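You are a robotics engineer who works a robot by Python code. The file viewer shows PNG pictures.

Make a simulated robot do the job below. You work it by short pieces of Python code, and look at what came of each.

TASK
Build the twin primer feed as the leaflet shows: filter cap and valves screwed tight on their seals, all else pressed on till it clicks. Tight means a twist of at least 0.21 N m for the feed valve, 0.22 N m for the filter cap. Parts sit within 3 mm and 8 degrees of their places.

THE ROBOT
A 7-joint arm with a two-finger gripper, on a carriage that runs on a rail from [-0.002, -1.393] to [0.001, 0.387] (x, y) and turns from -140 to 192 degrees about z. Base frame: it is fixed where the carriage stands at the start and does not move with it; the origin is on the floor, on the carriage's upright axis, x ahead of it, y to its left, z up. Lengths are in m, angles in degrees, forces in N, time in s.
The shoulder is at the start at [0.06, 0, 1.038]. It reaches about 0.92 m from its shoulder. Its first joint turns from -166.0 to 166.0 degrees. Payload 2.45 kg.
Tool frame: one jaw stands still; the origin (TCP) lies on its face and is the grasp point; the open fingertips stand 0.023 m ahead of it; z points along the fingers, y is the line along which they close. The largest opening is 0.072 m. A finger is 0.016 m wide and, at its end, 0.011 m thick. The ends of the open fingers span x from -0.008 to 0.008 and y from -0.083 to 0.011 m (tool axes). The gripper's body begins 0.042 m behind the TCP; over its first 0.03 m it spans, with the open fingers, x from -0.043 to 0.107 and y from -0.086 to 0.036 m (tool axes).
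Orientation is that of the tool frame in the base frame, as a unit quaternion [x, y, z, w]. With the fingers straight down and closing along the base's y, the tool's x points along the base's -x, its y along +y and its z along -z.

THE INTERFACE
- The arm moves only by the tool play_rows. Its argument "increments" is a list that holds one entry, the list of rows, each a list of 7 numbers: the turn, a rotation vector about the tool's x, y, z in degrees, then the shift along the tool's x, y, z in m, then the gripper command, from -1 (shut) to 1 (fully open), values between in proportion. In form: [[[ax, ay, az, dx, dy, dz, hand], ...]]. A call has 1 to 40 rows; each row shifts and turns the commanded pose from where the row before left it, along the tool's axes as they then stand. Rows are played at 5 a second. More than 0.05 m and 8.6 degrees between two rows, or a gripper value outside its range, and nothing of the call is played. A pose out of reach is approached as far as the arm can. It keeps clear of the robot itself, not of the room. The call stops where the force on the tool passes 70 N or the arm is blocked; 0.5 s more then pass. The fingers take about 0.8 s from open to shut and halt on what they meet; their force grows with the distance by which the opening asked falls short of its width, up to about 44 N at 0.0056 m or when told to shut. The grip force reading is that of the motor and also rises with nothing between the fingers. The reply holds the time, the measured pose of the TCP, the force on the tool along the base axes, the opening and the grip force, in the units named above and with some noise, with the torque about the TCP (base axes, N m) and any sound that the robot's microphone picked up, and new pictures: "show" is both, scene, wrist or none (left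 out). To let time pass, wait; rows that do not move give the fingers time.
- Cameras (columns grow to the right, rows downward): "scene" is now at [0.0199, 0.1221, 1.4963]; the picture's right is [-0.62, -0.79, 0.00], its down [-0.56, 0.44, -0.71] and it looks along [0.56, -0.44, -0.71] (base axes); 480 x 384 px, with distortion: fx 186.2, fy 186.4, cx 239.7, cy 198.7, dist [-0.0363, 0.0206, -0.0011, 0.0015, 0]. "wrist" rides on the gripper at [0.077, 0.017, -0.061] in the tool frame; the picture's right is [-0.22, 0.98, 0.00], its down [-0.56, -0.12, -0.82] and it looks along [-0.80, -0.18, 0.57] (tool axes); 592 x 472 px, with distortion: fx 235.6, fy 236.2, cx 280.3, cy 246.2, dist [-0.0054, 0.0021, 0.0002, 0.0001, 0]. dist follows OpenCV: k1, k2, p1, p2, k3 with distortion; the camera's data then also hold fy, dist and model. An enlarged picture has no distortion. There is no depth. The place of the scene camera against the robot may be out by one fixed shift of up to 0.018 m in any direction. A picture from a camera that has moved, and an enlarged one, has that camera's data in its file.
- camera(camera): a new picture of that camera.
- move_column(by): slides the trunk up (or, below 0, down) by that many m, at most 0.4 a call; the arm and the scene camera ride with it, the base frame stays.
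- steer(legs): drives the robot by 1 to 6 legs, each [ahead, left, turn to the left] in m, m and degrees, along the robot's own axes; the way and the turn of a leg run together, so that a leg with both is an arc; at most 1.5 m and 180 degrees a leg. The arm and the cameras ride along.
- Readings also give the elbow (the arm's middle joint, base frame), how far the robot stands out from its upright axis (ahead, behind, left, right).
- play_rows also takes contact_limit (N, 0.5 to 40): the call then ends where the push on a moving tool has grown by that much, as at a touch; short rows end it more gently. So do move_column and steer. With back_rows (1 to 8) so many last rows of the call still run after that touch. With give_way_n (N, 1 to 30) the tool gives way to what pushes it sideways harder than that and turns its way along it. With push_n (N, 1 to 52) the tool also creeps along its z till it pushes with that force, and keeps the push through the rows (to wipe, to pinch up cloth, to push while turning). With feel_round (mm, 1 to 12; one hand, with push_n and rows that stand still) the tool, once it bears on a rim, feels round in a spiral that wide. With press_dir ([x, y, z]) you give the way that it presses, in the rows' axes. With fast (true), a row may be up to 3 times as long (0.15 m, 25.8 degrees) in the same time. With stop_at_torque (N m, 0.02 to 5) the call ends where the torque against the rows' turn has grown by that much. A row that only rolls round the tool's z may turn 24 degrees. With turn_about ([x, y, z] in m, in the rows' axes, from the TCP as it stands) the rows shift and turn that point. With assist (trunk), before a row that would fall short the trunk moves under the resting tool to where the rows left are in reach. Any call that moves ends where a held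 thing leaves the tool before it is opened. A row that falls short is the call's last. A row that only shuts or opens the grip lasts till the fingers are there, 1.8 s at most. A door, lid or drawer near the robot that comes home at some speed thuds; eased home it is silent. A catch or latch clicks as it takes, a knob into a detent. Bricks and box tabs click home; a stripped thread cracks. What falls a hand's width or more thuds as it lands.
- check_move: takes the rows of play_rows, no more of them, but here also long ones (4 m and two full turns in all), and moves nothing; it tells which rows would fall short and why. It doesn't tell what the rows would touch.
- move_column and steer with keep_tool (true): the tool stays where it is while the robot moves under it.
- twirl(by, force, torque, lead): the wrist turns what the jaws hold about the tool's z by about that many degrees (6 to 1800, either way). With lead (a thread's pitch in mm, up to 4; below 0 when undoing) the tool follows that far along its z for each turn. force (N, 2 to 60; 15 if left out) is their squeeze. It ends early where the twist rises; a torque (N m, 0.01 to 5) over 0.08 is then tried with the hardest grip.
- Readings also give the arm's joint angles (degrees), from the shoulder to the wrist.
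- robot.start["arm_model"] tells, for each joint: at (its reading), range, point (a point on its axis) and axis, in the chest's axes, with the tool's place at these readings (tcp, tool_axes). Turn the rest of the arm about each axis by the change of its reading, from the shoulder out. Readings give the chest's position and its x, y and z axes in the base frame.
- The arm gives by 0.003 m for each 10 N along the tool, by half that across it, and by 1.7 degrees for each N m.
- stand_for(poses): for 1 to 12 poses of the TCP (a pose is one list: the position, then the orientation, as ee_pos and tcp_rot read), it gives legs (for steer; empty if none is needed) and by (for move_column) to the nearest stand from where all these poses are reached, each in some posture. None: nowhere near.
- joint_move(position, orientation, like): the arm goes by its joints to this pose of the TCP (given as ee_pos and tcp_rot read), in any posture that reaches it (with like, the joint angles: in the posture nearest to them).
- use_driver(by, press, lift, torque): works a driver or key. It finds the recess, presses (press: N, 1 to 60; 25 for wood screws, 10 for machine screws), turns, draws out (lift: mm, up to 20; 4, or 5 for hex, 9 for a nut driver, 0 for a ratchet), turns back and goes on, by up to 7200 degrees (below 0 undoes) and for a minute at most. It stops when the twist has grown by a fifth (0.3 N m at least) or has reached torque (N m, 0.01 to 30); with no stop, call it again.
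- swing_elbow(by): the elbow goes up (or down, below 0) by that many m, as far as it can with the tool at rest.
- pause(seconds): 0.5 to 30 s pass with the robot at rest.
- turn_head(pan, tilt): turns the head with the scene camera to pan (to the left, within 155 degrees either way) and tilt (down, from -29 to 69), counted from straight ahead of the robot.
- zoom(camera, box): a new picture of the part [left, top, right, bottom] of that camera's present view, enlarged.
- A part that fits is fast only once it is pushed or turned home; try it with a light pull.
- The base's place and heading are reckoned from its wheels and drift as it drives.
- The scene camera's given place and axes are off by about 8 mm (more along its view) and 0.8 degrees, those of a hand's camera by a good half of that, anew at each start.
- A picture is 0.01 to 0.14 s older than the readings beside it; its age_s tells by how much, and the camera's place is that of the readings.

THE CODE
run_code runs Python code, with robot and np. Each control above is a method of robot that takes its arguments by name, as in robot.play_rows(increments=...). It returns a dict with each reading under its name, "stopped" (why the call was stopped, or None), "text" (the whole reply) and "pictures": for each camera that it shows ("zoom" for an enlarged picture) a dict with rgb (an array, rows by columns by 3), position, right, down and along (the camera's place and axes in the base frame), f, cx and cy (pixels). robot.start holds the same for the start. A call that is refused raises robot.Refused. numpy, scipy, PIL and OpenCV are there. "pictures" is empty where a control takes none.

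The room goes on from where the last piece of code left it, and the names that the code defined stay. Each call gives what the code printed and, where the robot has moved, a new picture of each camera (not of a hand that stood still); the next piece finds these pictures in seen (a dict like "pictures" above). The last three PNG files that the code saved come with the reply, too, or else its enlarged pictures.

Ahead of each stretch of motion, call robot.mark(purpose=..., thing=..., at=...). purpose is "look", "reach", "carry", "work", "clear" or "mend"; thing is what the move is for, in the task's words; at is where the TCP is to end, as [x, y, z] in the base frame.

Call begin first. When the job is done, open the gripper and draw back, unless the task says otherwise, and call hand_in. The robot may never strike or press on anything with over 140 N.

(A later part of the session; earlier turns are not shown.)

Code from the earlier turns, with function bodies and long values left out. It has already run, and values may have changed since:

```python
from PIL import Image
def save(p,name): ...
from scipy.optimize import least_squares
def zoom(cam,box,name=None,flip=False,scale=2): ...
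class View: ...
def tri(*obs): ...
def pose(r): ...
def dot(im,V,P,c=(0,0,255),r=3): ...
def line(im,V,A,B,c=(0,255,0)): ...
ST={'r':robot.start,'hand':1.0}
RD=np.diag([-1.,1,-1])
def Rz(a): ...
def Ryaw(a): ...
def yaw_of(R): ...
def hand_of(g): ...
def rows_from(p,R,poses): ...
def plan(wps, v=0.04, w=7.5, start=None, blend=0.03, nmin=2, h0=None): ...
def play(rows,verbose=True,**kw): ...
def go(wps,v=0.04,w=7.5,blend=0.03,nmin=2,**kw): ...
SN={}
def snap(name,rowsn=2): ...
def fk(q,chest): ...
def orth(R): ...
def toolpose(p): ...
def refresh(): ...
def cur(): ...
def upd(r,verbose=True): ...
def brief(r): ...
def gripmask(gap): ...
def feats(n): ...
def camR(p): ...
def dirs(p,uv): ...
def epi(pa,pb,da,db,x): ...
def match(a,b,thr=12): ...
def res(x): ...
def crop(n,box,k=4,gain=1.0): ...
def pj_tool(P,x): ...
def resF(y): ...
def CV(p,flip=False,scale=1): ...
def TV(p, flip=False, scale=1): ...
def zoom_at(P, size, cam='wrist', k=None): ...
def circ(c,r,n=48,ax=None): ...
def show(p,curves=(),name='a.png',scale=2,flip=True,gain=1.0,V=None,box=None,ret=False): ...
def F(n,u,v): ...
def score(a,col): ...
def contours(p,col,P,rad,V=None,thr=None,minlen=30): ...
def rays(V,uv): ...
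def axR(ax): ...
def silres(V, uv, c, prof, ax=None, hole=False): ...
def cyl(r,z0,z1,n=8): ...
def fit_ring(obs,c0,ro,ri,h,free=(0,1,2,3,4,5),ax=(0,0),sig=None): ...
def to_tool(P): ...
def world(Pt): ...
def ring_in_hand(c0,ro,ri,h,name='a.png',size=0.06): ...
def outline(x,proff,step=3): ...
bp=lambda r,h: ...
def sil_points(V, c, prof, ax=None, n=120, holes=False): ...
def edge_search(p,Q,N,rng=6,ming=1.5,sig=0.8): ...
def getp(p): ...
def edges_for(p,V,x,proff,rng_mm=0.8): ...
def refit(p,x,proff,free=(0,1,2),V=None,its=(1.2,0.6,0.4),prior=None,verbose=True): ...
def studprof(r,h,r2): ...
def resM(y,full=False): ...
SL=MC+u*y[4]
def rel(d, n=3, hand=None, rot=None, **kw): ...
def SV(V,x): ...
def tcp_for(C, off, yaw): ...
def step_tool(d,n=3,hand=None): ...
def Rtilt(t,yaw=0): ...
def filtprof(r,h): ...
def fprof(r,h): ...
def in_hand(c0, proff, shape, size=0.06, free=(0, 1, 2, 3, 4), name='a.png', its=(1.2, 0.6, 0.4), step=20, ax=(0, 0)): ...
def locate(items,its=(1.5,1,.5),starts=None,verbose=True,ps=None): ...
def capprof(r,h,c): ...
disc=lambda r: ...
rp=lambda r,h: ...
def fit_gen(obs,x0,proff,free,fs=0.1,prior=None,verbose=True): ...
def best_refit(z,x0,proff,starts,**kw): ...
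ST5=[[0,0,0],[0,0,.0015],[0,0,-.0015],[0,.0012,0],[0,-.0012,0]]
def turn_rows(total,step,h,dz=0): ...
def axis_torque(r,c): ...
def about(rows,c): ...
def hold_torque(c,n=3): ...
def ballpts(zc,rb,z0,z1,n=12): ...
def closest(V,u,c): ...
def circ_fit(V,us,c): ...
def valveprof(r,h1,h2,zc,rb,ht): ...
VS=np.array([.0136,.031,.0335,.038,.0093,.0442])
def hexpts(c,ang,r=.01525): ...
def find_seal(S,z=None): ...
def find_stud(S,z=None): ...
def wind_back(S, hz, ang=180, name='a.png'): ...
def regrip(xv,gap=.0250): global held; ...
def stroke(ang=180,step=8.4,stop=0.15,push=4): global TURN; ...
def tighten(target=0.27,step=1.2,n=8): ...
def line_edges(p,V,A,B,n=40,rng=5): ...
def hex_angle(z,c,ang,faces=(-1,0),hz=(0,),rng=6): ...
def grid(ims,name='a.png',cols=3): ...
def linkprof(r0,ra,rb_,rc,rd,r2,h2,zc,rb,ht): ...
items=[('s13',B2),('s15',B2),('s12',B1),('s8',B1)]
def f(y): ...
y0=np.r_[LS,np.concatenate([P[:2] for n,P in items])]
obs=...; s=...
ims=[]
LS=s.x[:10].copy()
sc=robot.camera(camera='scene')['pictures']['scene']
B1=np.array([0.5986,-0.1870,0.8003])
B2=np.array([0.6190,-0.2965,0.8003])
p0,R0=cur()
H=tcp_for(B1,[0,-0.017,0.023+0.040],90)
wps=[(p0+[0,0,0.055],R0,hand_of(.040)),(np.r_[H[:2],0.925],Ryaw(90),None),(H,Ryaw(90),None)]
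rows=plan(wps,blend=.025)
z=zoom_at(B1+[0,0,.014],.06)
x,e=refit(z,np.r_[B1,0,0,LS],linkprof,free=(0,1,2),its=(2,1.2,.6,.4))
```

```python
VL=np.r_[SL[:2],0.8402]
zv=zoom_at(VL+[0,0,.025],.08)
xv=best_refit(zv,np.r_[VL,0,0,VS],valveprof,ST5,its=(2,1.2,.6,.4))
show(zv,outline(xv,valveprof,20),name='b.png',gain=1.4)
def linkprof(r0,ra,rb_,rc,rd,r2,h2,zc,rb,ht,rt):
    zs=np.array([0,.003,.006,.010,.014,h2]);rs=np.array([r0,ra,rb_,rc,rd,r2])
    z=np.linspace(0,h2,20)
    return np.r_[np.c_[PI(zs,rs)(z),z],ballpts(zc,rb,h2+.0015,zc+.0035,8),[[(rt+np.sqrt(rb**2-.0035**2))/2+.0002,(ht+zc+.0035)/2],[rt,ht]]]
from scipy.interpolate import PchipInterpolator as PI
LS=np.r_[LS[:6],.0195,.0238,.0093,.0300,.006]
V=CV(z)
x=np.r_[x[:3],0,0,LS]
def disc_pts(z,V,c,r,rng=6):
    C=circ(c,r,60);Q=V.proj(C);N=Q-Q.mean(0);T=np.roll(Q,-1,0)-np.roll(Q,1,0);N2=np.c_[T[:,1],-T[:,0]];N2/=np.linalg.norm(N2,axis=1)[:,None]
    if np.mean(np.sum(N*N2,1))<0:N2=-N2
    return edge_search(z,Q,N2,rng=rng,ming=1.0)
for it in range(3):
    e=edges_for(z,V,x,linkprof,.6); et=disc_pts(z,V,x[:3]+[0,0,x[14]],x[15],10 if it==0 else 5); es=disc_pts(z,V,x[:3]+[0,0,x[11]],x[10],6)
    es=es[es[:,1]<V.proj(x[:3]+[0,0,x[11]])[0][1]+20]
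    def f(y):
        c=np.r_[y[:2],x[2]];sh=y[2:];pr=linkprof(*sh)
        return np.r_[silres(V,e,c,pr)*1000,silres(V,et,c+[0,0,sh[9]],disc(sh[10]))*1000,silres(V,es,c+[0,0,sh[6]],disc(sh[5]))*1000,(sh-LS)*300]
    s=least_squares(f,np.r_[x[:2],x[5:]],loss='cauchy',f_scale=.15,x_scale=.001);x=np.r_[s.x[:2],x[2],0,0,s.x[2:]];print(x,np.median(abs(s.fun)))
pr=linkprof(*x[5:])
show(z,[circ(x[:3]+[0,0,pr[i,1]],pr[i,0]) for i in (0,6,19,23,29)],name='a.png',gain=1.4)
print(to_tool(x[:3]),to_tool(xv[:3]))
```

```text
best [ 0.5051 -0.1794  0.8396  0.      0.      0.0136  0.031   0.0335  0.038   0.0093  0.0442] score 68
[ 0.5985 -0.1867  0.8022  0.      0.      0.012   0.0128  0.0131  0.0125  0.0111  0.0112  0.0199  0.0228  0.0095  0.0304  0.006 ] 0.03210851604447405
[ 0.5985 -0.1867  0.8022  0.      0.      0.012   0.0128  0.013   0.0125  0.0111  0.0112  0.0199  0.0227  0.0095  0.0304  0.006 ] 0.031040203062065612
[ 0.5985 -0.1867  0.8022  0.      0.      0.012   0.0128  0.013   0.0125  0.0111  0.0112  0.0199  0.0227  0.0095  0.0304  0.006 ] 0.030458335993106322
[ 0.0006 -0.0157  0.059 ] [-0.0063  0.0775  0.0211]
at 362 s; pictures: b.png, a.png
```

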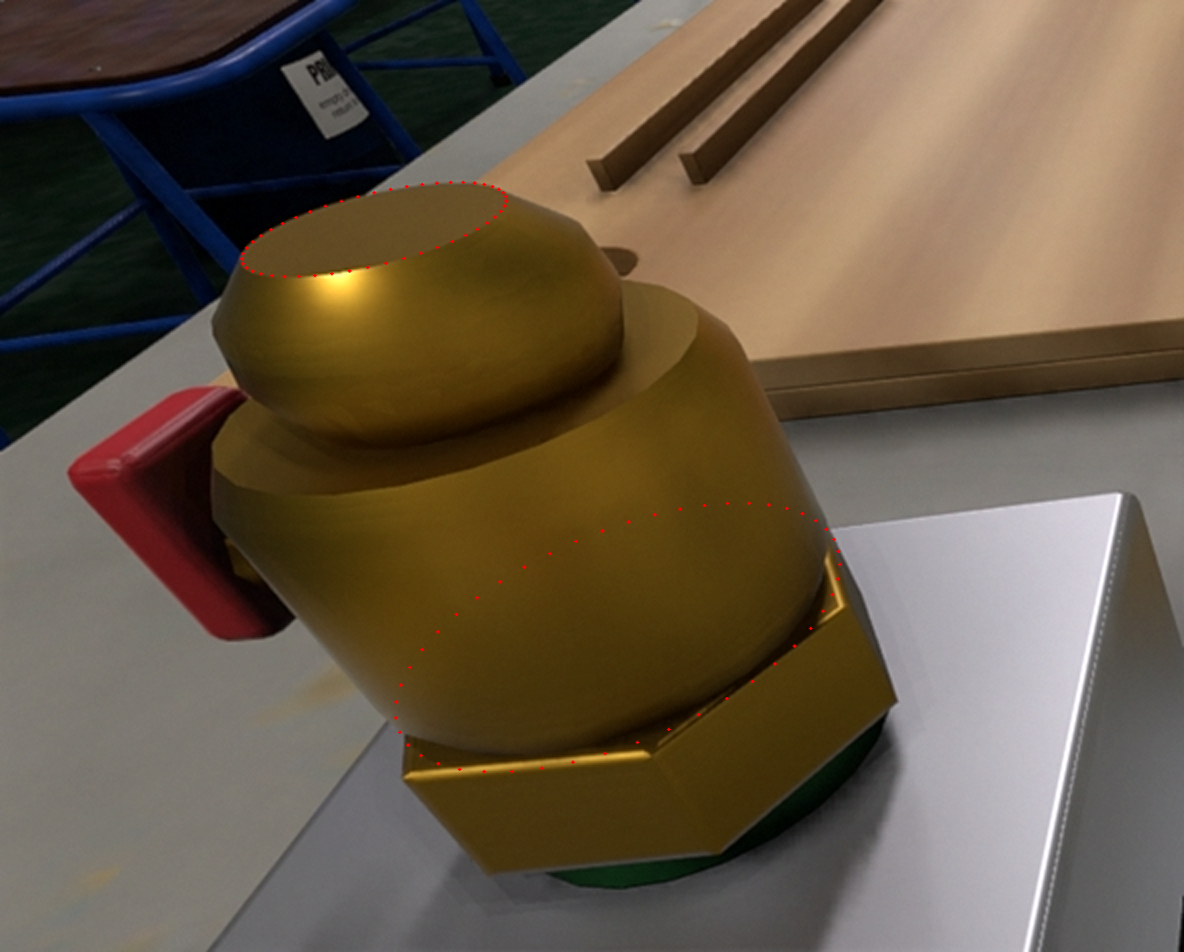

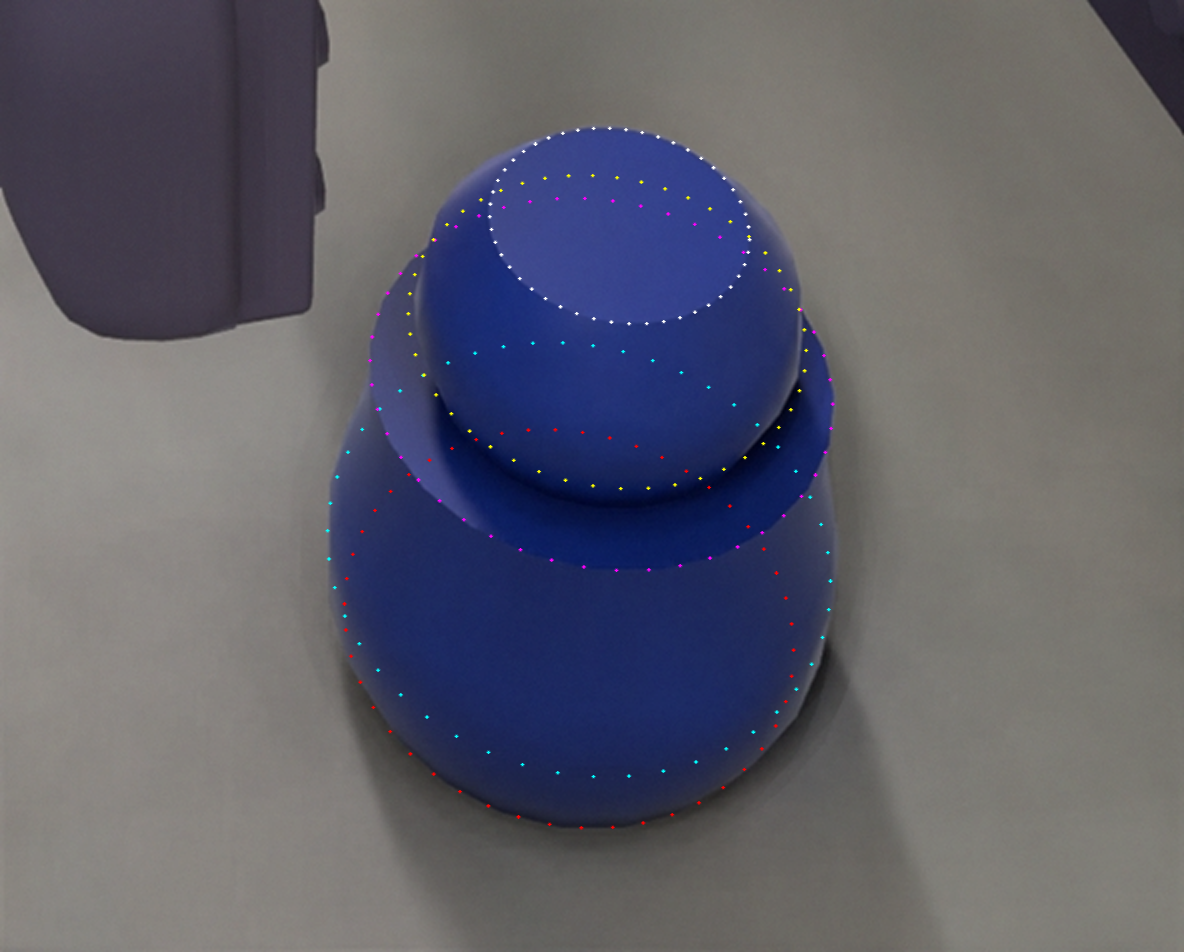

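```python
LS=x[5:]*1.02; LS[7]=.0243; LS[8]=.0094
print(LS)
c=np.array([-0.001,-0.0164,0.0615])
p0,R0=cur()
robot.mark(purpose='reach',thing='blue link 1 for the left tower',at=list(map(float,world(c-[0,-0.0133,0.0252]))))
rows=step_tool([c[0],0,c[2]-0.0252],5)
rows+=[[0,0,0,0,-0.0015,0,hand_of(.033)],[0,0,0,0,-0.0015,0,hand_of(.028)],[0,0,0,0,0,0,hand_of(.019)],[0,0,0,0,0,0,hand_of(.019)]]
play(rows)
cb,xh=in_hand([0,-0.0128,0.0252],linkprof,LS,step=19);print(cb)
```

```text
[0.0122 0.0131 0.0133 0.0128 0.0113 0.0115 0.0203 0.0243 0.0094 0.031  0.0061]
t=364.4 p=[ 0.5848 -0.1874  0.8266] (ee [0.5847, -0.1869, 0.8276]) yaw=89.66 z=[ 0.0037 -0.0002 -1.    ] F=[0.0, 0.0, 0.1] T=[-0.02, 0.02, 0.01] gap=0.0252 gf=38.5 stop=None q=[11.4, 50.9, 16.0, 101.5, -33.6, 35.8, -78.8] {'mean force': [-0.03, 0.19, 0.05]}
fit [ 0.0009 -0.0128 -0.0265  0.0239 -0.0071  0.0122  0.0131  0.0133  0.0128  0.0113  0.0115  0.0203  0.0243  0.0094  0.031   0.0061] med res mm 0.049 inl 0.8 score 68
[-0.0009 -0.0128  0.0265]
at 364 s; pictures: scene, wrist, a.png
```

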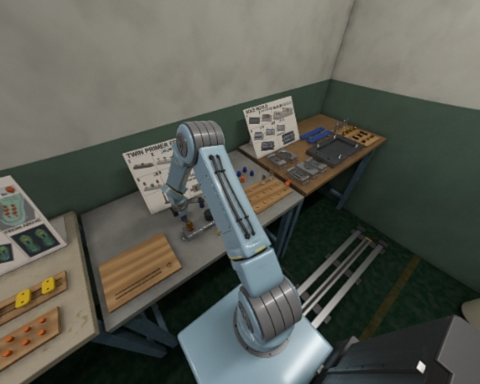

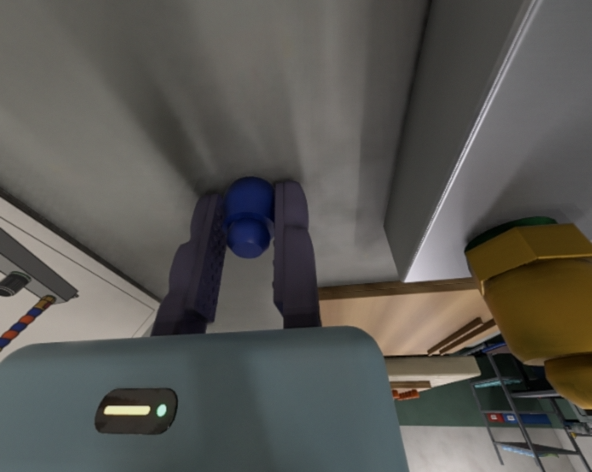

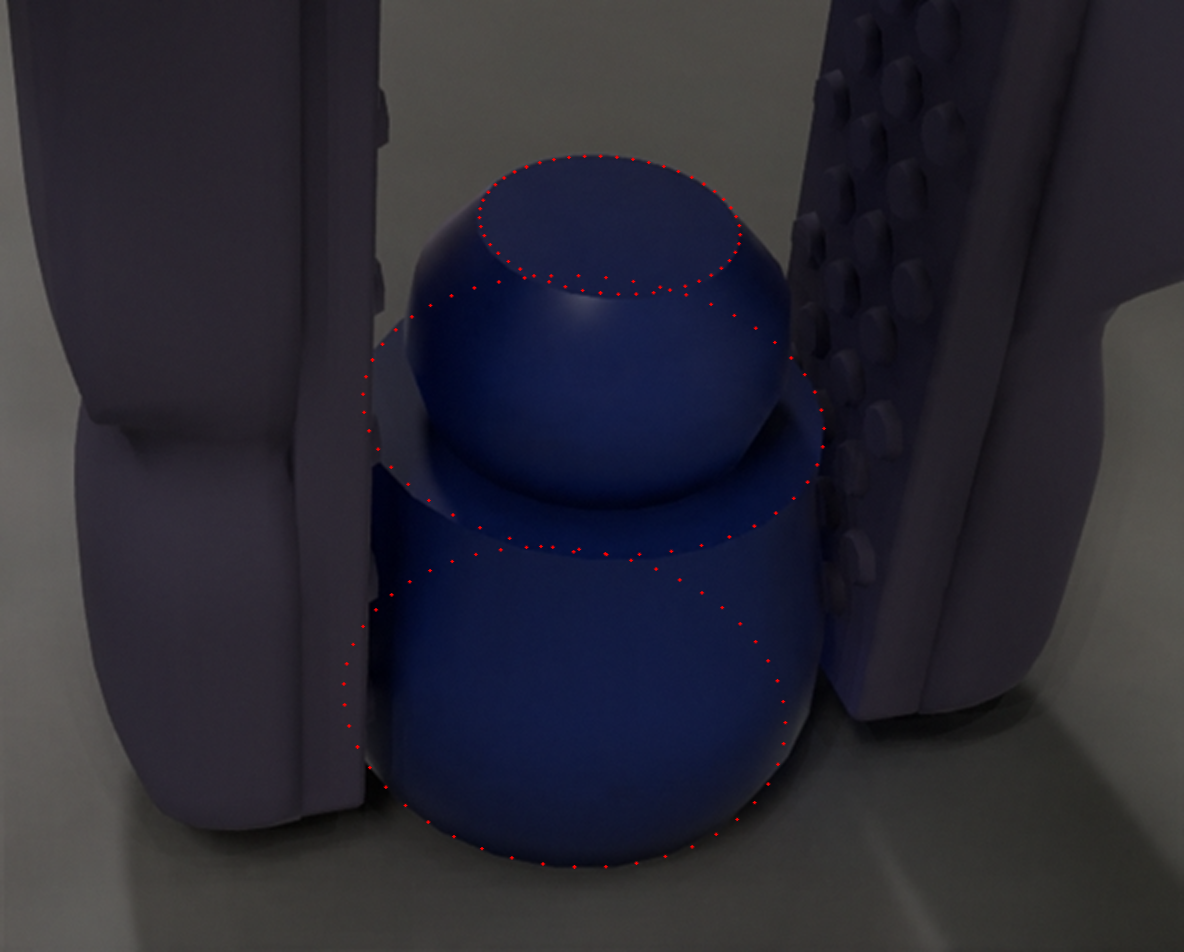

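```python
cb0,_=in_hand([0,-0.0128,0.0262],linkprof,LS,free=(0,1,2),name=None);print(cb0)
VL=np.r_[0.5040,-0.1795,0.8402]; TOPV=0.8402+0.0442
p0,R0=cur()
H=tcp_for(np.r_[VL[:2],TOPV+0.010],cb0,90)
robot.mark(purpose='carry',thing='blue link 1 onto the left valve',at=list(map(float,H-[0,0,0.0207])))
go([(np.r_[p0[:2],H[2]+0.012],Ryaw(90),None),(H+[0,0,0.012],None,None),(H,None,None)],blend=.03)
RDV=lambda z:(lambda V:(setattr(V,'o',RD@V.o),setattr(V,'R',RD@V.R),V)[2])(TV(z))
def fit_tool(c0,proff,shape,size=0.07,free=(0,1,2),its=(1.5,1,.6,.4),starts=ST5,step=19,gain=1.6,ax=(0,0),mask=None):
    h=proff(*shape)[:,1].mean(); z=zoom_at(world(np.array(c0)-[0,0,h]),size); V=RDV(z)
    x=best_refit(z,np.r_[RD@np.array(c0),ax,shape],proff,starts,free=free,V=V,its=its)
    return RD@x[:3],x,show(z,outline(x,proff,step),V=V,ret=True,gain=gain,scale=1.5)
cb,xh,i1=fit_tool(cb0,linkprof,LS,size=.06,free=(0,1,2,3,4),starts=ST5[:1])
cv_,xv,i2=fit_tool(to_tool(VL),valveprof,VS,size=.08)
print(cb,cv_);grid([i1,i2],cols=2)
```

```text
fit [ 0.0009 -0.0128 -0.0262  0.      0.      0.0122  0.0131  0.0133  0.0128  0.0113  0.0115  0.0203  0.0243  0.0094  0.031   0.0061] med res mm 0.049 inl 0.8 score 68
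[-0.0009 -0.0128  0.0262]
t=366.3 p=[ 0.4916 -0.1799  0.9212] (ee [0.4906, -0.1801, 0.9217]) yaw=90.11 z=[-0.0086 -0.002  -1.    ] F=[0.9, -0.1, -0.1] T=[-0.01, -0.01, -0.06] gap=0.0247 gf=43.3 stop=None q=[15.1, 32.7, 20.2, 120.1, -30.5, 36.1, -78.8] {}
best [ 0.0008 -0.0125 -0.0259 -0.0138  0.0011  0.0122  0.0131  0.0133  0.0128  0.0113  0.0115  0.0203  0.0243  0.0094  0.031   0.0061] score 69
best [ 0.001  -0.0128 -0.0809  0.      0.      0.0136  0.031   0.0335  0.038   0.0093  0.0442] score 46
[-0.0008 -0.0125  0.0259] [-0.001  -0.0128  0.0809]
at 366 s; pictures: scene, wrist, a.png
```

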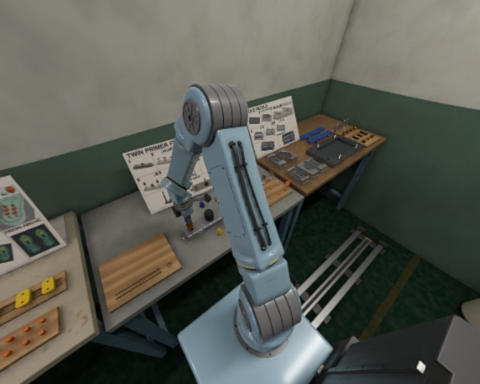

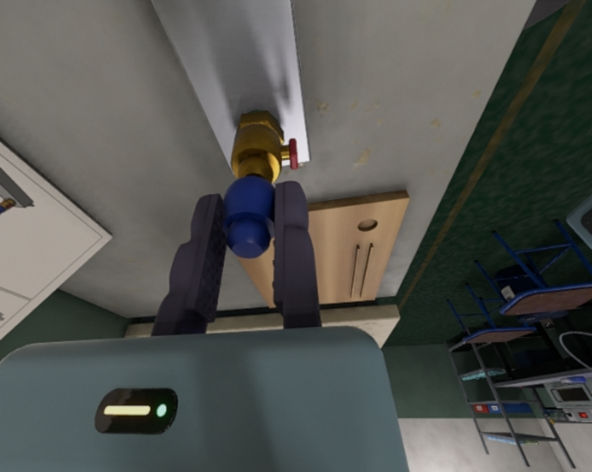

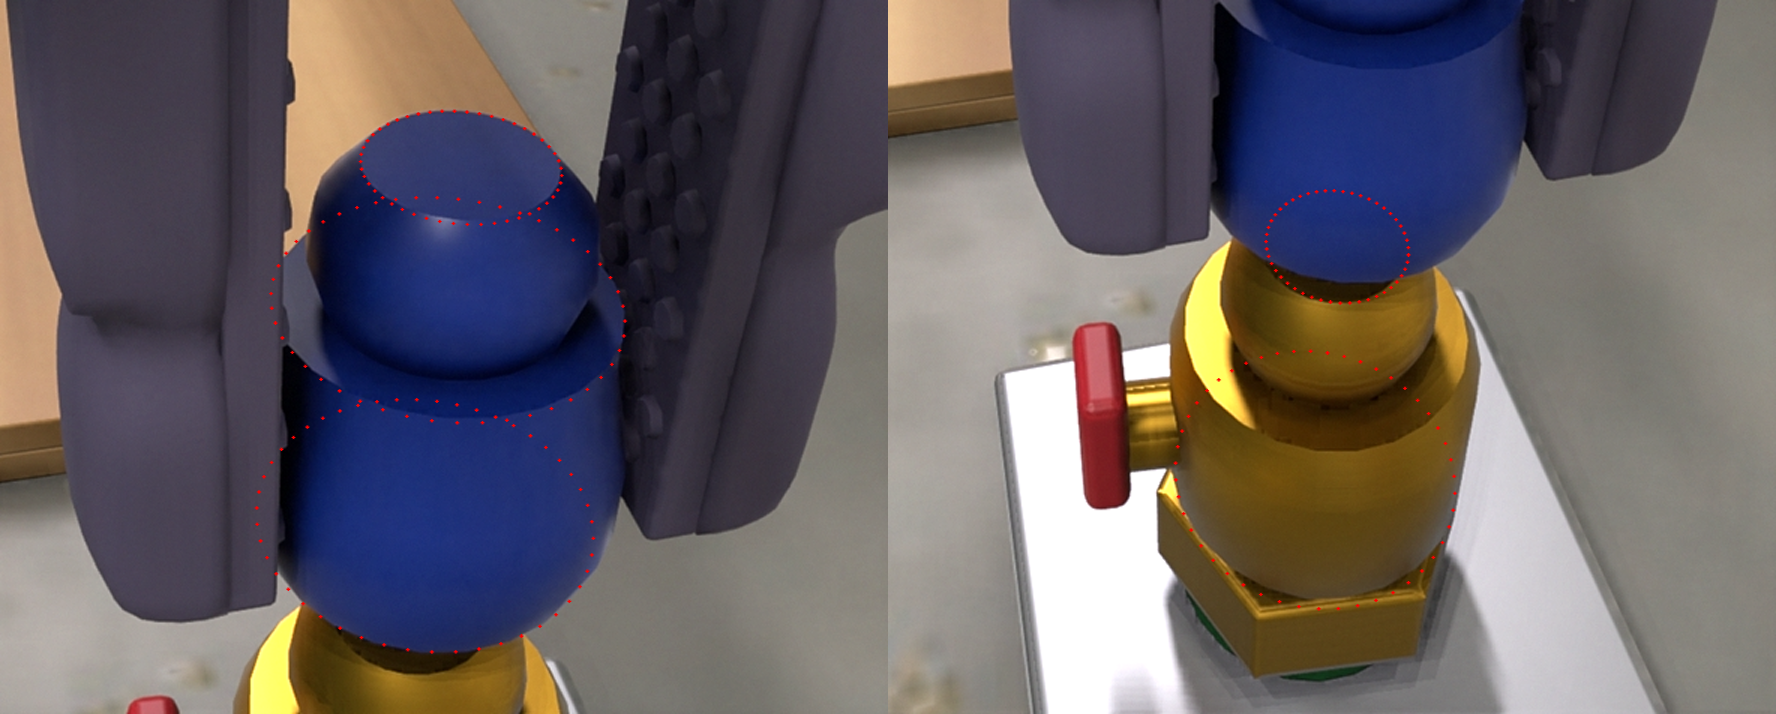

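```python
robot.mark(purpose='work',thing='press blue link 1 onto the left valve',at=list(map(float,world([0,0,0.0215]))))
pA=cur()[0].copy();eA=np.array(ST['r']['ee_pos'])
h=ST['hand']
rows=[[0,0,0,-0.0002,-0.0003,0.004,h],[0,0,0,0,0,0.005,h]]+[[0,0,0,0,0,0.003,h]]*5
r=play(rows,contact_limit=6);print(r['text'])
cb,xh,i1=fit_tool(cb,linkprof,LS,size=.06,free=(0,1,2,3,4),starts=ST5[:1])
cv_,xv,i2=fit_tool(to_tool(VL),valveprof,VS,size=.08)
print(cb,cv_);grid([i1,i2],cols=2)
```

```text
t=367.6 p=[ 0.4897 -0.18    0.9096] (ee [0.4909, -0.1794, 0.9095]) yaw=90.16 z=[-0.0082 -0.0018 -1.    ] F=[-0.3, 0.3, -0.3] T=[-0.01, 0.03, -0.03] gap=0.0247 gf=43.1 stop=stopped in row 4: the force on the tool changed by as much as was asked; the commanded pose now lies on the row's line, as far along as the tool got q=[14.5, 33.9, 19.4, 120.5, -30.9, 34.2, -77.5] {'stopped in row 4': "the force on the tool changed by as much as was asked; the commanded pose now lies on the row's line, as far along as the tool got"}
time_s: 367.6
ee_pos: [0.4909, -0.1794, 0.9095]
tcp_rot: [0.708, -0.706, -0.001, 0.003]
wrist_force: [-0.3, 0.3, -0.3]
torque: [-0.01, 0.03, -0.03]
finger_gap: 0.0247
grasp_force: 43.1
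joint angles: [14.5, 33.9, 19.4, 120.5, -30.9, 34.2, -77.5]
elbow: [0.3118, -0.236, 1.3563]
joints allow a turn about the tool's z of: [360.0, -120.0]
trunk travel left (down, up): [-0.524, 0.066]
robot x, y, heading: [0.0017, -0.1873, -0.2]
stands out: [0.569, 0.228, 0.78, 1.42]
chest position: [-0.0006, -0.1836, 1.0403]
chest axes: [[1.0, 0.0, 0.0], [0.0, 1.0, 0.0], [0.0, 0.0, 1.0]]
head pan, tilt: [-38.0, 45.0]
stopped in row 4: the force on the tool changed by as much as was asked; the commanded pose now lies on the row's line, as far along as the tool got
best [ 0.0007 -0.0125 -0.026  -0.0061 -0.0014  0.0122  0.0131  0.0133  0.0128  0.0113  0.0115  0.0203  0.0243  0.0094  0.031   0.0061] score 66
best [ 0.0046 -0.0154 -0.0763  0.      0.      0.0136  0.031   0.0335  0.038   0.0093  0.0442] score 45
[-0.0007 -0.0125  0.026 ] [-0.0046 -0.0154  0.0763]
at 368 s; pictures: scene, wrist, a.png
```

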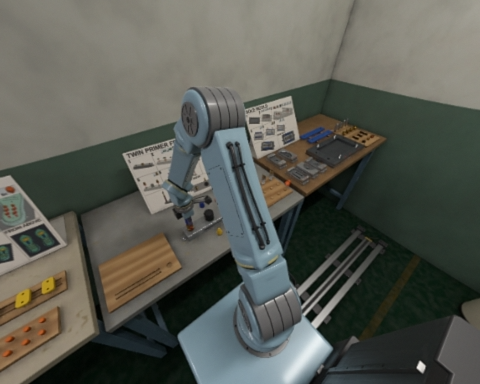

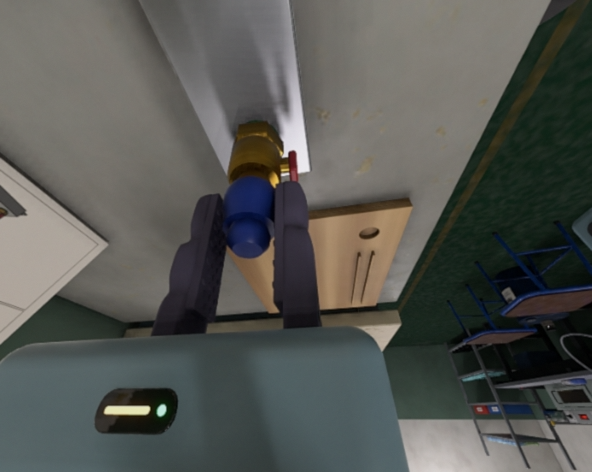

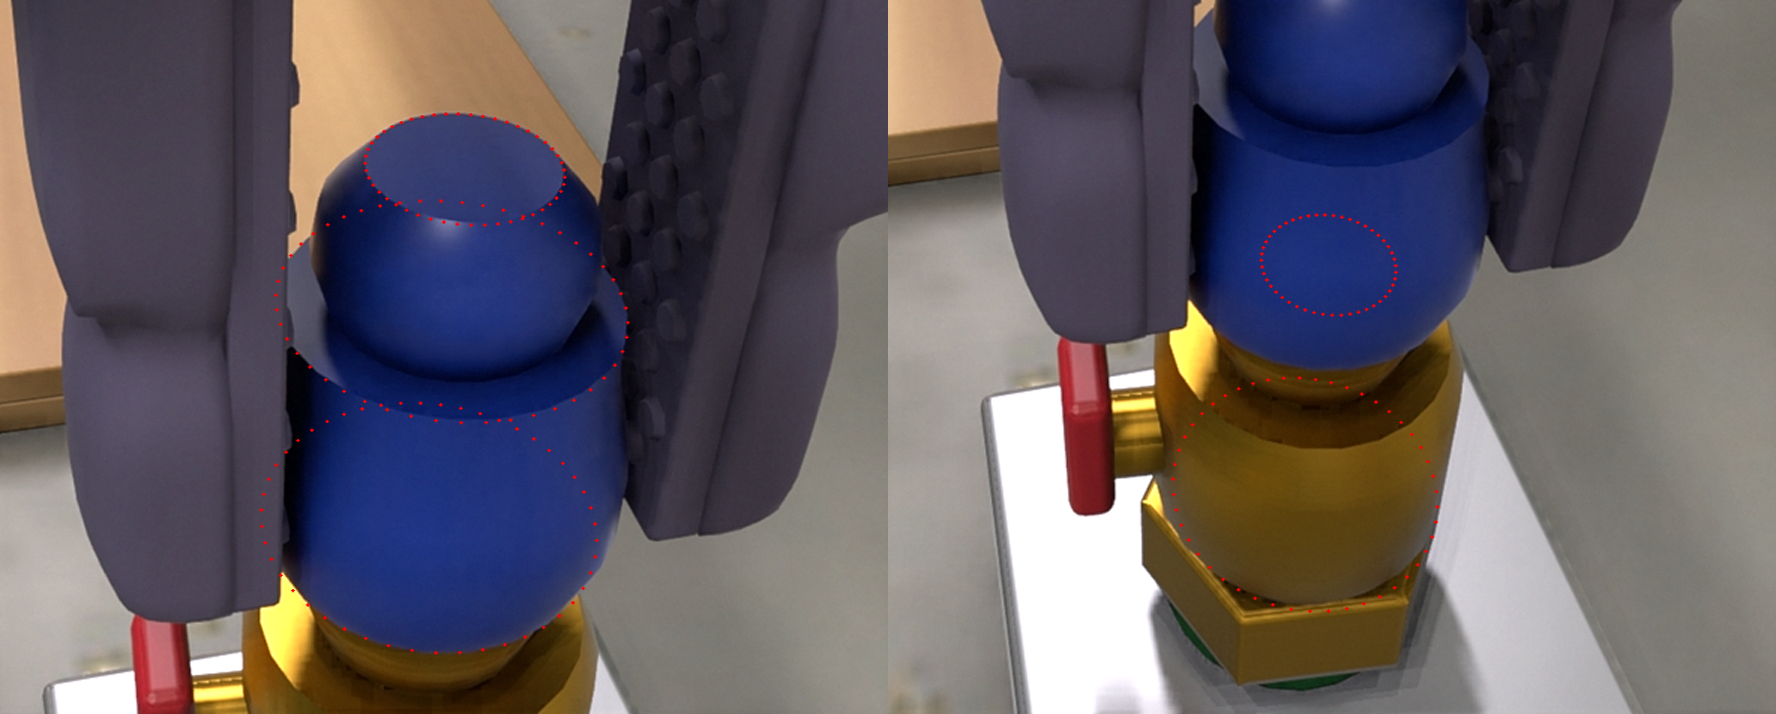

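```python
def valvelow(r,h1,h2,zc,rb,ht): return np.r_[cyl(r,0.0135,h1,10),[[r-.0013,h2]]]
cv_,xv,i2=fit_tool([-0.001,-0.013,0.069],valvelow,VS,size=.06,its=(.8,.5,.3),starts=ST5[:3],step=10)
print(cv_)
z=zoom_at(world([0,-.013,.04]),.06);V=RDV(z)
c=np.array([-0.0008,-0.0127,0.0688])
i1=show(z,[circ(RD@c+[0,0,.0335],.0123),circ(RD@c+[0,0,.031],.0136),circ(RD@c+[0,0,.0112],.0136)],V=V,ret=True,gain=1.5,scale=1.5)
grid([i1,i2],cols=2)
```

```text
best [-0.0003 -0.0123 -0.0676  0.      0.      0.0136  0.031   0.0335  0.038   0.0093  0.0442] score 61
[ 0.0003 -0.0123  0.0676]
at 368 s; pictures: a.png
```

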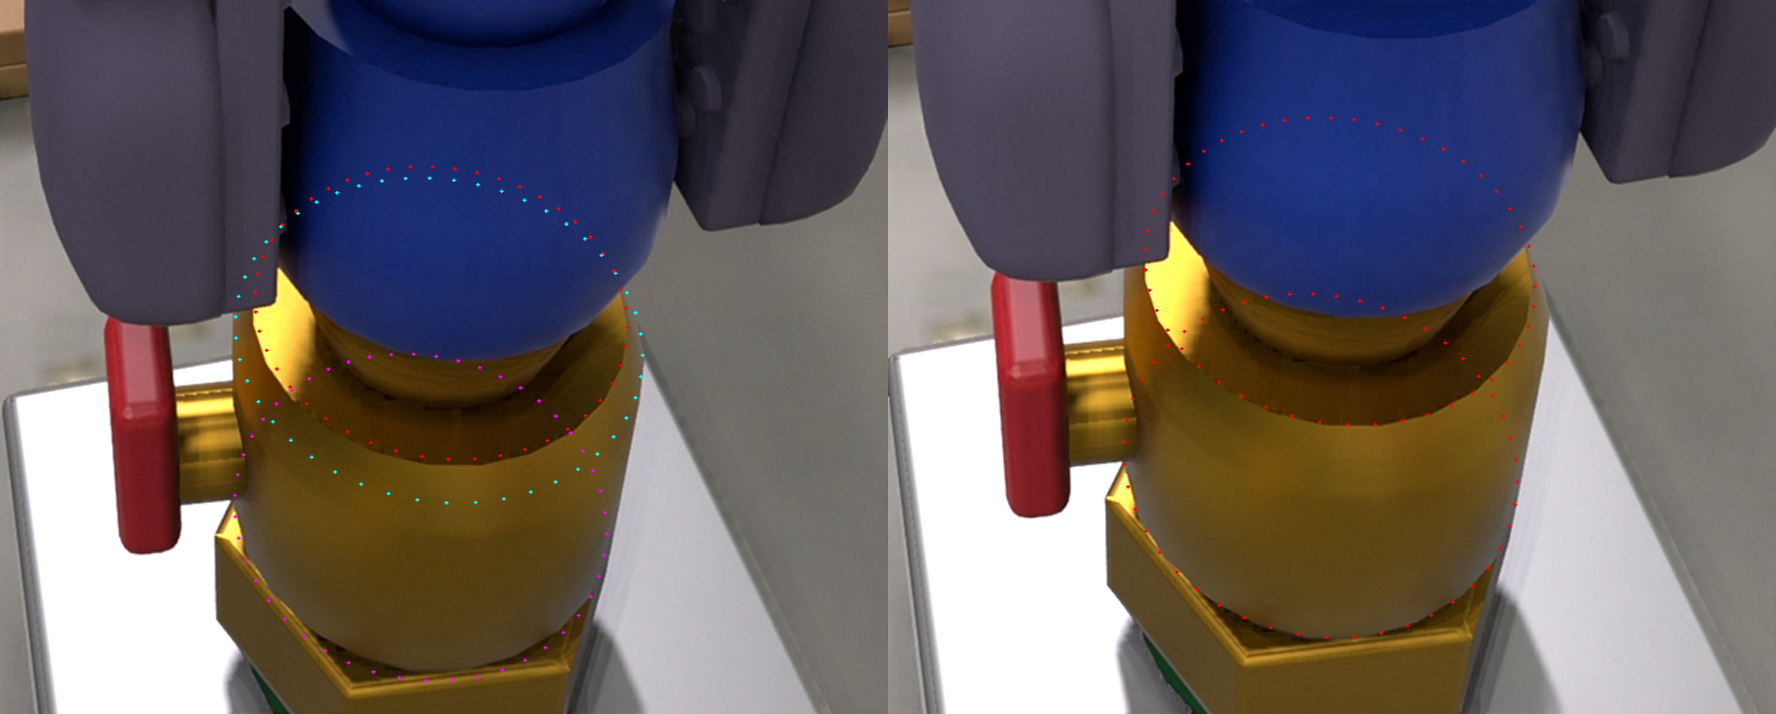

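```python
h=ST['hand']
r=play([[0,0,0,0.0004,0,0,h]]+[[0,0,0,0,0,0,h]]*4,push_n=25);print(r['text'][-600:])
cb,xh,i1=fit_tool(cb,linkprof,LS,size=.06,free=(0,1,2,3,4),starts=ST5[:3])
cv_,xv,i2=fit_tool([-0.0005,-0.0125,0.060],valvelow,VS,size=.06,its=(1.2,.8,.5,.3),starts=ST5[:3],step=10)
print(cb,cv_);grid([i1,i2],cols=2)
```

```text
t=369.0 p=[ 0.4899 -0.1806  0.8998] (ee [0.49, -0.1798, 0.9002]) yaw=90.10 z=[ 0.0039 -0.0001 -1.    ] F=[-5.6, 0.5, 18.8] T=[0.01, -0.09, -0.03] gap=0.0247 gf=42.8 stop=None q=[13.8, 34.9, 18.4, 120.9, -31.3, 31.6, -76.0] {'mean force': [-4.61, 1.11, 13.57], 'heard': 'snap'}
708, -0.706, 0.0, -0.001]
wrist_force: [-5.6, 0.5, 18.8]
mean force: [-4.61, 1.11, 13.57]
torque: [0.01, -0.09, -0.03]
finger_gap: 0.0247
grasp_force: 42.8
joint angles: [13.8, 34.9, 18.4, 120.9, -31.3, 31.6, -76.0]
elbow: [0.3167, -0.2347, 1.3537]
joints allow a turn about the tool's z of: [360.0, -120.0]
trunk travel left (down, up): [-0.524, 0.066]
robot x, y, heading: [0.0017, -0.1873, -0.2]
stands out: [0.568, 0.228, 0.78, 1.42]
chest position: [-0.0014, -0.1833, 1.0415]
chest axes: [[1.0, 0.0, 0.0011], [0.0, 1.0, -0.0001], [-0.0011, 0.0001, 1.0]]
head pan, tilt: [-38.0, 45.0]
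heard: snap
best [ 0.0002 -0.0121 -0.0258  0.0062 -0.009   0.0122  0.0131  0.0133  0.0128  0.0113  0.0115  0.0203  0.0243  0.0094  0.031   0.0061] score 72
best [-0.0013 -0.0115 -0.057   0.      0.      0.0136  0.031   0.0335  0.038   0.0093  0.0442] score 60
[-0.0002 -0.0121  0.0258] [ 0.0013 -0.0115  0.057 ]
at 369 s; pictures: scene, wrist, a.png
```

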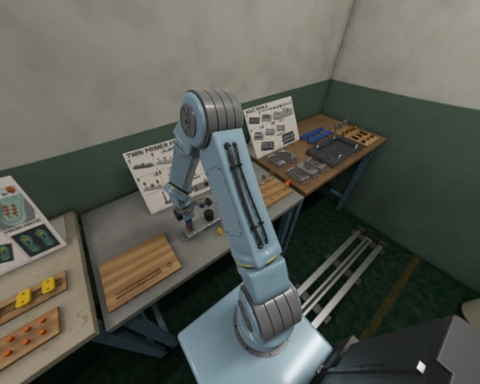

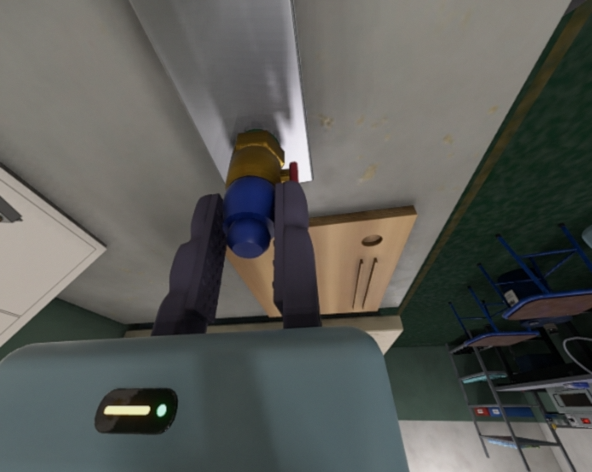

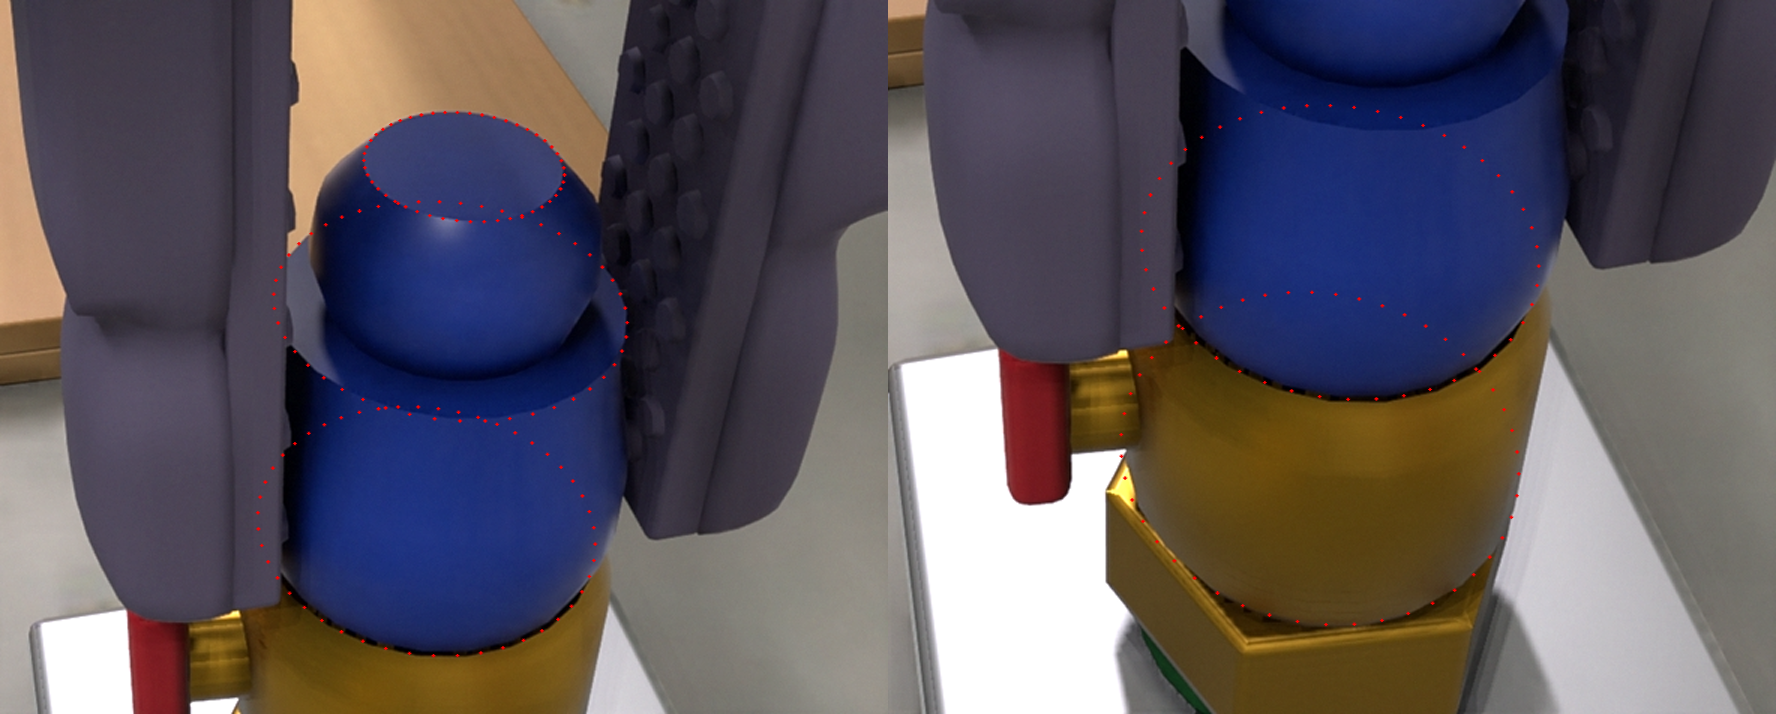

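```python
robot.mark(purpose='work',thing='light pull on blue link 1',at=list(map(float,cur()[0])))
h=ST['hand']
r=play([[0,0,0,0,0,-0.004,h],[0,0,0,0,0,-0.0035,h],[0,0,0,0,0,-0.001,h],[0,0,0,0,0,0,h],[0,0,0,0,0,0,h]])
```

```text
t=370.1 p=[ 0.4894 -0.1801  0.901 ] (ee [0.4901, -0.1798, 0.9003]) yaw=90.16 z=[-0.0024  0.0002 -1.    ] F=[-0.9, 0.5, -4.3] T=[-0.01, 0.01, 0.0] gap=0.0247 gf=43.2 stop=None q=[14.0, 34.9, 18.7, 120.9, -31.2, 32.2, -76.3] {'mean force': [-0.23, -0.02, -3.63]}
at 370 s; pictures: scene, wrist
```

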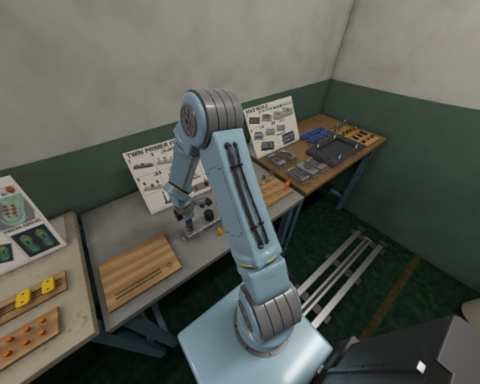

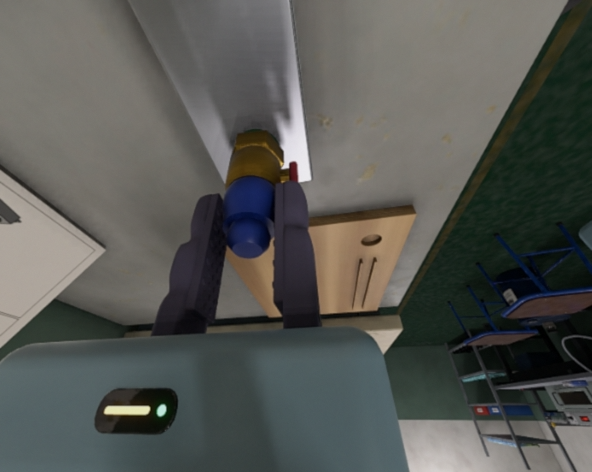

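```python
ZB=0.8003
def release(dz=0.0012,gap=.040):
    play([[0,0,0,0,0.001,dz,hand_of(.031)],[0,0,0,0,0.003,0,hand_of(gap-.002)]])
def to_link(P,yaw,name,lift=0.05,zsafe=0.925,mids=(),gap=.040,sh=None,pf=None,off=(0,-0.017,0.063)):
    p0,R0=cur(); H=tcp_for(P,off,yaw)
    robot.mark(purpose='reach',thing=name,at=list(map(float,H-[0,0,off[2]-0.0255])))
    wps=[(p0+[0,0,lift],R0,hand_of(gap))]+list(mids)+[(np.r_[H[:2],zsafe],Ryaw(yaw),None),(H,Ryaw(yaw),None)]
    rows=plan(wps,blend=.022)
    ck=robot.check_move(increments=[rows[:40]])['text']; assert ck.startswith('every row'),ck
    play(rows)
def see_link(P,col):
    z=zoom_at(np.array(P)+[0,0,.015],.08); V=CV(z)
    c,_=contours(z,col,np.array(P)+[0,0,.015],.028)
    x=fit_gen([(V,c)],np.r_[P,0,0,LS],linkprof,(0,1),fs=.3,verbose=False)
    c,x,im=fit_tool(to_tool(x[:3]),linkprof,LS,size=.06,starts=ST5[:3],its=(1,.6,.4),gain=1.3)
    Image.fromarray(im).save('a.png'); print('tool',c,'world',world(c),'by ee z',ST['r']['ee_pos'][2]-c[2]); return c
robot.mark(purpose='clear',thing='blue link 1',at=list(map(float,cur()[0]+[-.004,0,.05])))
release()
O1=np.array([0.603,-0.377,ZB])
to_link(O1,90,'orange link 2 for the left tower')
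c=see_link(O1,'orange')
```

```text
t=370.8 p=[ 0.4869 -0.1817  0.9001] (ee [0.4863, -0.1813, 0.901]) yaw=90.19 z=[-0.004  -0.0002 -1.    ] F=[0.6, -0.4, 0.2] T=[-0.01, 0.0, 0.0] gap=0.038 gf=0.0 stop=None q=[14.2, 34.5, 18.7, 121.5, -31.2, 31.8, -76.2] {}
t=373.4 p=[ 0.5872 -0.3748  0.8625] (ee [0.5862, -0.3746, 0.8639]) yaw=90.10 z=[-0.0032 -0.0005 -1.    ] F=[-0.1, -0.4, 0.2] T=[0.0, 0.05, -0.02] gap=0.0401 gf=0.1 stop=None q=[32.0, 50.6, 18.7, 93.1, -34.9, 46.9, -104.6] {}
best [-0.0038 -0.0187 -0.0633  0.      0.      0.0122  0.0131  0.0133  0.0128  0.0113  0.0115  0.0203  0.0243  0.0094  0.031   0.0061] score 69
tool [ 0.0038 -0.0187  0.0633] world [ 0.6056 -0.3786  0.7992] by ee z 0.8006406939801202
at 373 s; pictures: scene, wrist, a.png
```

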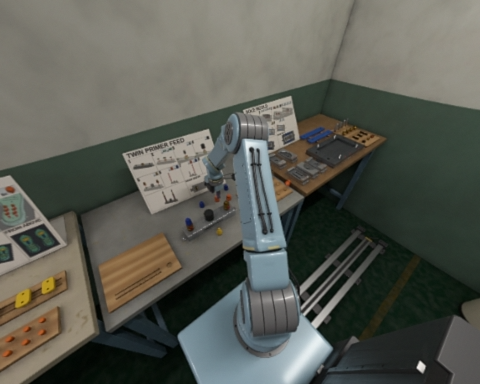

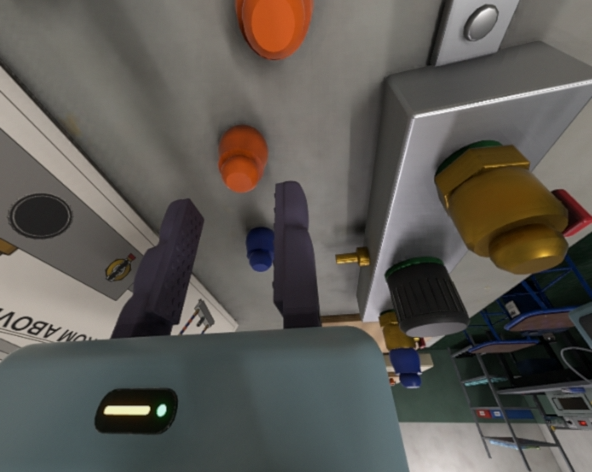

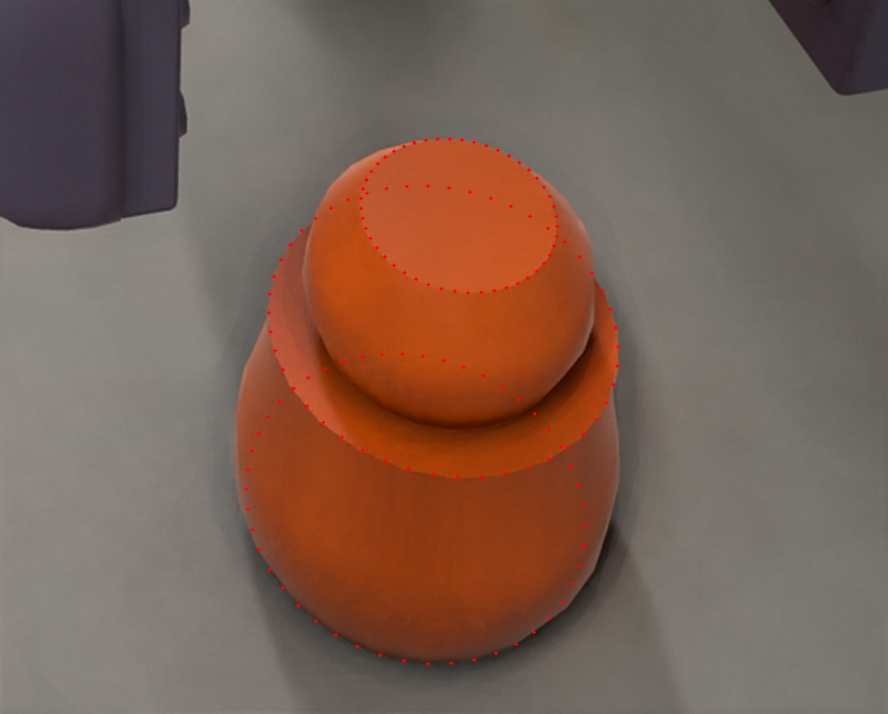

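```python
def locate_link(P,col,rad=.028):
    z=zoom_at(np.array(P)+[0,0,.015],.09); V=CV(z)
    cc,_=contours(z,col,np.array(P)+[0,0,.015],rad)
    x=fit_gen([(V,cc)],np.r_[P,0,0,LS],linkprof,(0,1),fs=.3,verbose=False)
    x,e=refit(z,x,linkprof,free=(0,1),its=(1,.6),verbose=False)
    return x[:3],show(z,outline(x,linkprof,19),ret=True,scale=1,gain=1.3)
B2n,i1=locate_link(B2,'blue');O2,i2=locate_link([0.574,-0.427,ZB],'orange');print(B2n,O2);grid([i1,i2],'b.png',2)
def grab(c,zb=0.0252,r=0.0133,g=(.033,.028,.019)):
    rows=step_tool([c[0],c[1]+r+0.003,c[2]-zb],5)
    rows+=[[0,0,0,0,-0.0015,0,hand_of(g[0])],[0,0,0,0,-0.0015,0,hand_of(g[1])],[0,0,0,0,0,0,hand_of(g[2])],[0,0,0,0,0,0,hand_of(g[2])]]
    play(rows)
    cb,x,im=fit_tool([0,-r+.0006,zb+.0005],linkprof,LS,size=.06,starts=ST5[:3]); print('in hand',cb); return cb
def carry(cb,T,yaw,name,gapz=0.012,mids=(),zup=None):
    # T: base of the top link of the tower
    p0,R0=cur(); H=tcp_for(np.array(T)+[0,0,LS[9]+gapz],cb,yaw)
    robot.mark(purpose='carry',thing=name,at=list(map(float,H-[0,0,gapz+0.0107])))
    zup=zup or max(0.935,min(H[2]+.012,0.95))
    d=H[:2]-p0[:2];L=np.linalg.norm(d)
    wps=[(np.r_[p0[:2],zup],R0,None)]+list(mids)
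    if H[2]+.012>zup+.005: wps.append((np.r_[H[:2]-d/L*0.06,H[2]+.014],Ryaw(yaw),None))
    wps+=[(H+[0,0,0.012],Ryaw(yaw),None),(H,None,None)]
    rows=plan(wps,blend=.04)
    ck=robot.check_move(increments=[rows[:40]])['text']; assert ck.startswith('every row'),ck
    play(rows)
def linkvis(*sh): return linkprof(*sh)
def see_tower(cb,T):
    cb,xh,i1=fit_tool(cb,linkprof,LS,size=.06,free=(0,1,2,3,4),starts=ST5[:3])
    ct,xv,i2=fit_tool(to_tool(T),linkprof,LS,size=.06,its=(1.2,.8,.5,.3))
    print('held',cb,'tilt',np.degrees(xh[3:5]).round(1),'tower',ct,'world',world(ct),'by ee z',ST['r']['ee_pos'][2]-ct[2]);grid([i1,i2],cols=2); return cb,ct
cb=grab(c)
TL=np.array([0.5035,-0.1797,0.8740])
carry(cb,TL,90,'orange link 2 onto the left tower')
cb,ct=see_tower(cb,TL)
```

```text
[ 0.6178 -0.2978  0.8003] [ 0.576  -0.4312  0.8003]
t=376.3 p=[ 0.5917 -0.3798  0.8265] (ee [0.5921, -0.3793, 0.8269]) yaw=90.20 z=[ 0.0013 -0.002  -1.    ] F=[-0.2, -0.8, 1.1] T=[-0.03, 0.02, -0.01] gap=0.024 gf=42.5 stop=None q=[31.3, 54.8, 17.5, 91.6, -35.4, 43.2, -102.8] {'mean force': [0.28, -0.01, -0.15]}
best [-0.0005 -0.0119 -0.0249  0.      0.      0.0122  0.0131  0.0133  0.0128  0.0113  0.0115  0.0203  0.0243  0.0094  0.031   0.0061] score 57
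in hand [ 0.0005 -0.0119  0.0249]
t=379.2 p=[ 0.4927 -0.1788  0.9402] (ee [0.4924, -0.1792, 0.9417]) yaw=89.61 z=[-0.0032  0.0005 -1.    ] F=[-0.2, 0.6, -0.9] T=[-0.02, -0.02, 0.01] gap=0.024 gf=42.7 stop=None q=[16.5, 30.5, 22.1, 119.3, -30.0, 39.3, -80.4] {}
best [-0.0001 -0.0121 -0.0249 -0.0191  0.0067  0.0122  0.0131  0.0133  0.0128  0.0113  0.0115  0.0203  0.0243  0.0094  0.031   0.0061] score 66
best [-0.0002 -0.011  -0.0662  0.      0.      0.0122  0.0131  0.0133  0.0128  0.0113  0.0115  0.0203  0.0243  0.0094  0.031   0.0061] score 70
held [ 0.0001 -0.0121  0.0249] tilt [-1.1  0.4] tower [ 0.0002 -0.011   0.0662] world [ 0.5035 -0.179   0.8739] by ee z 0.8754701726341861
at 379 s; pictures: scene, wrist, b.png, a.png
```

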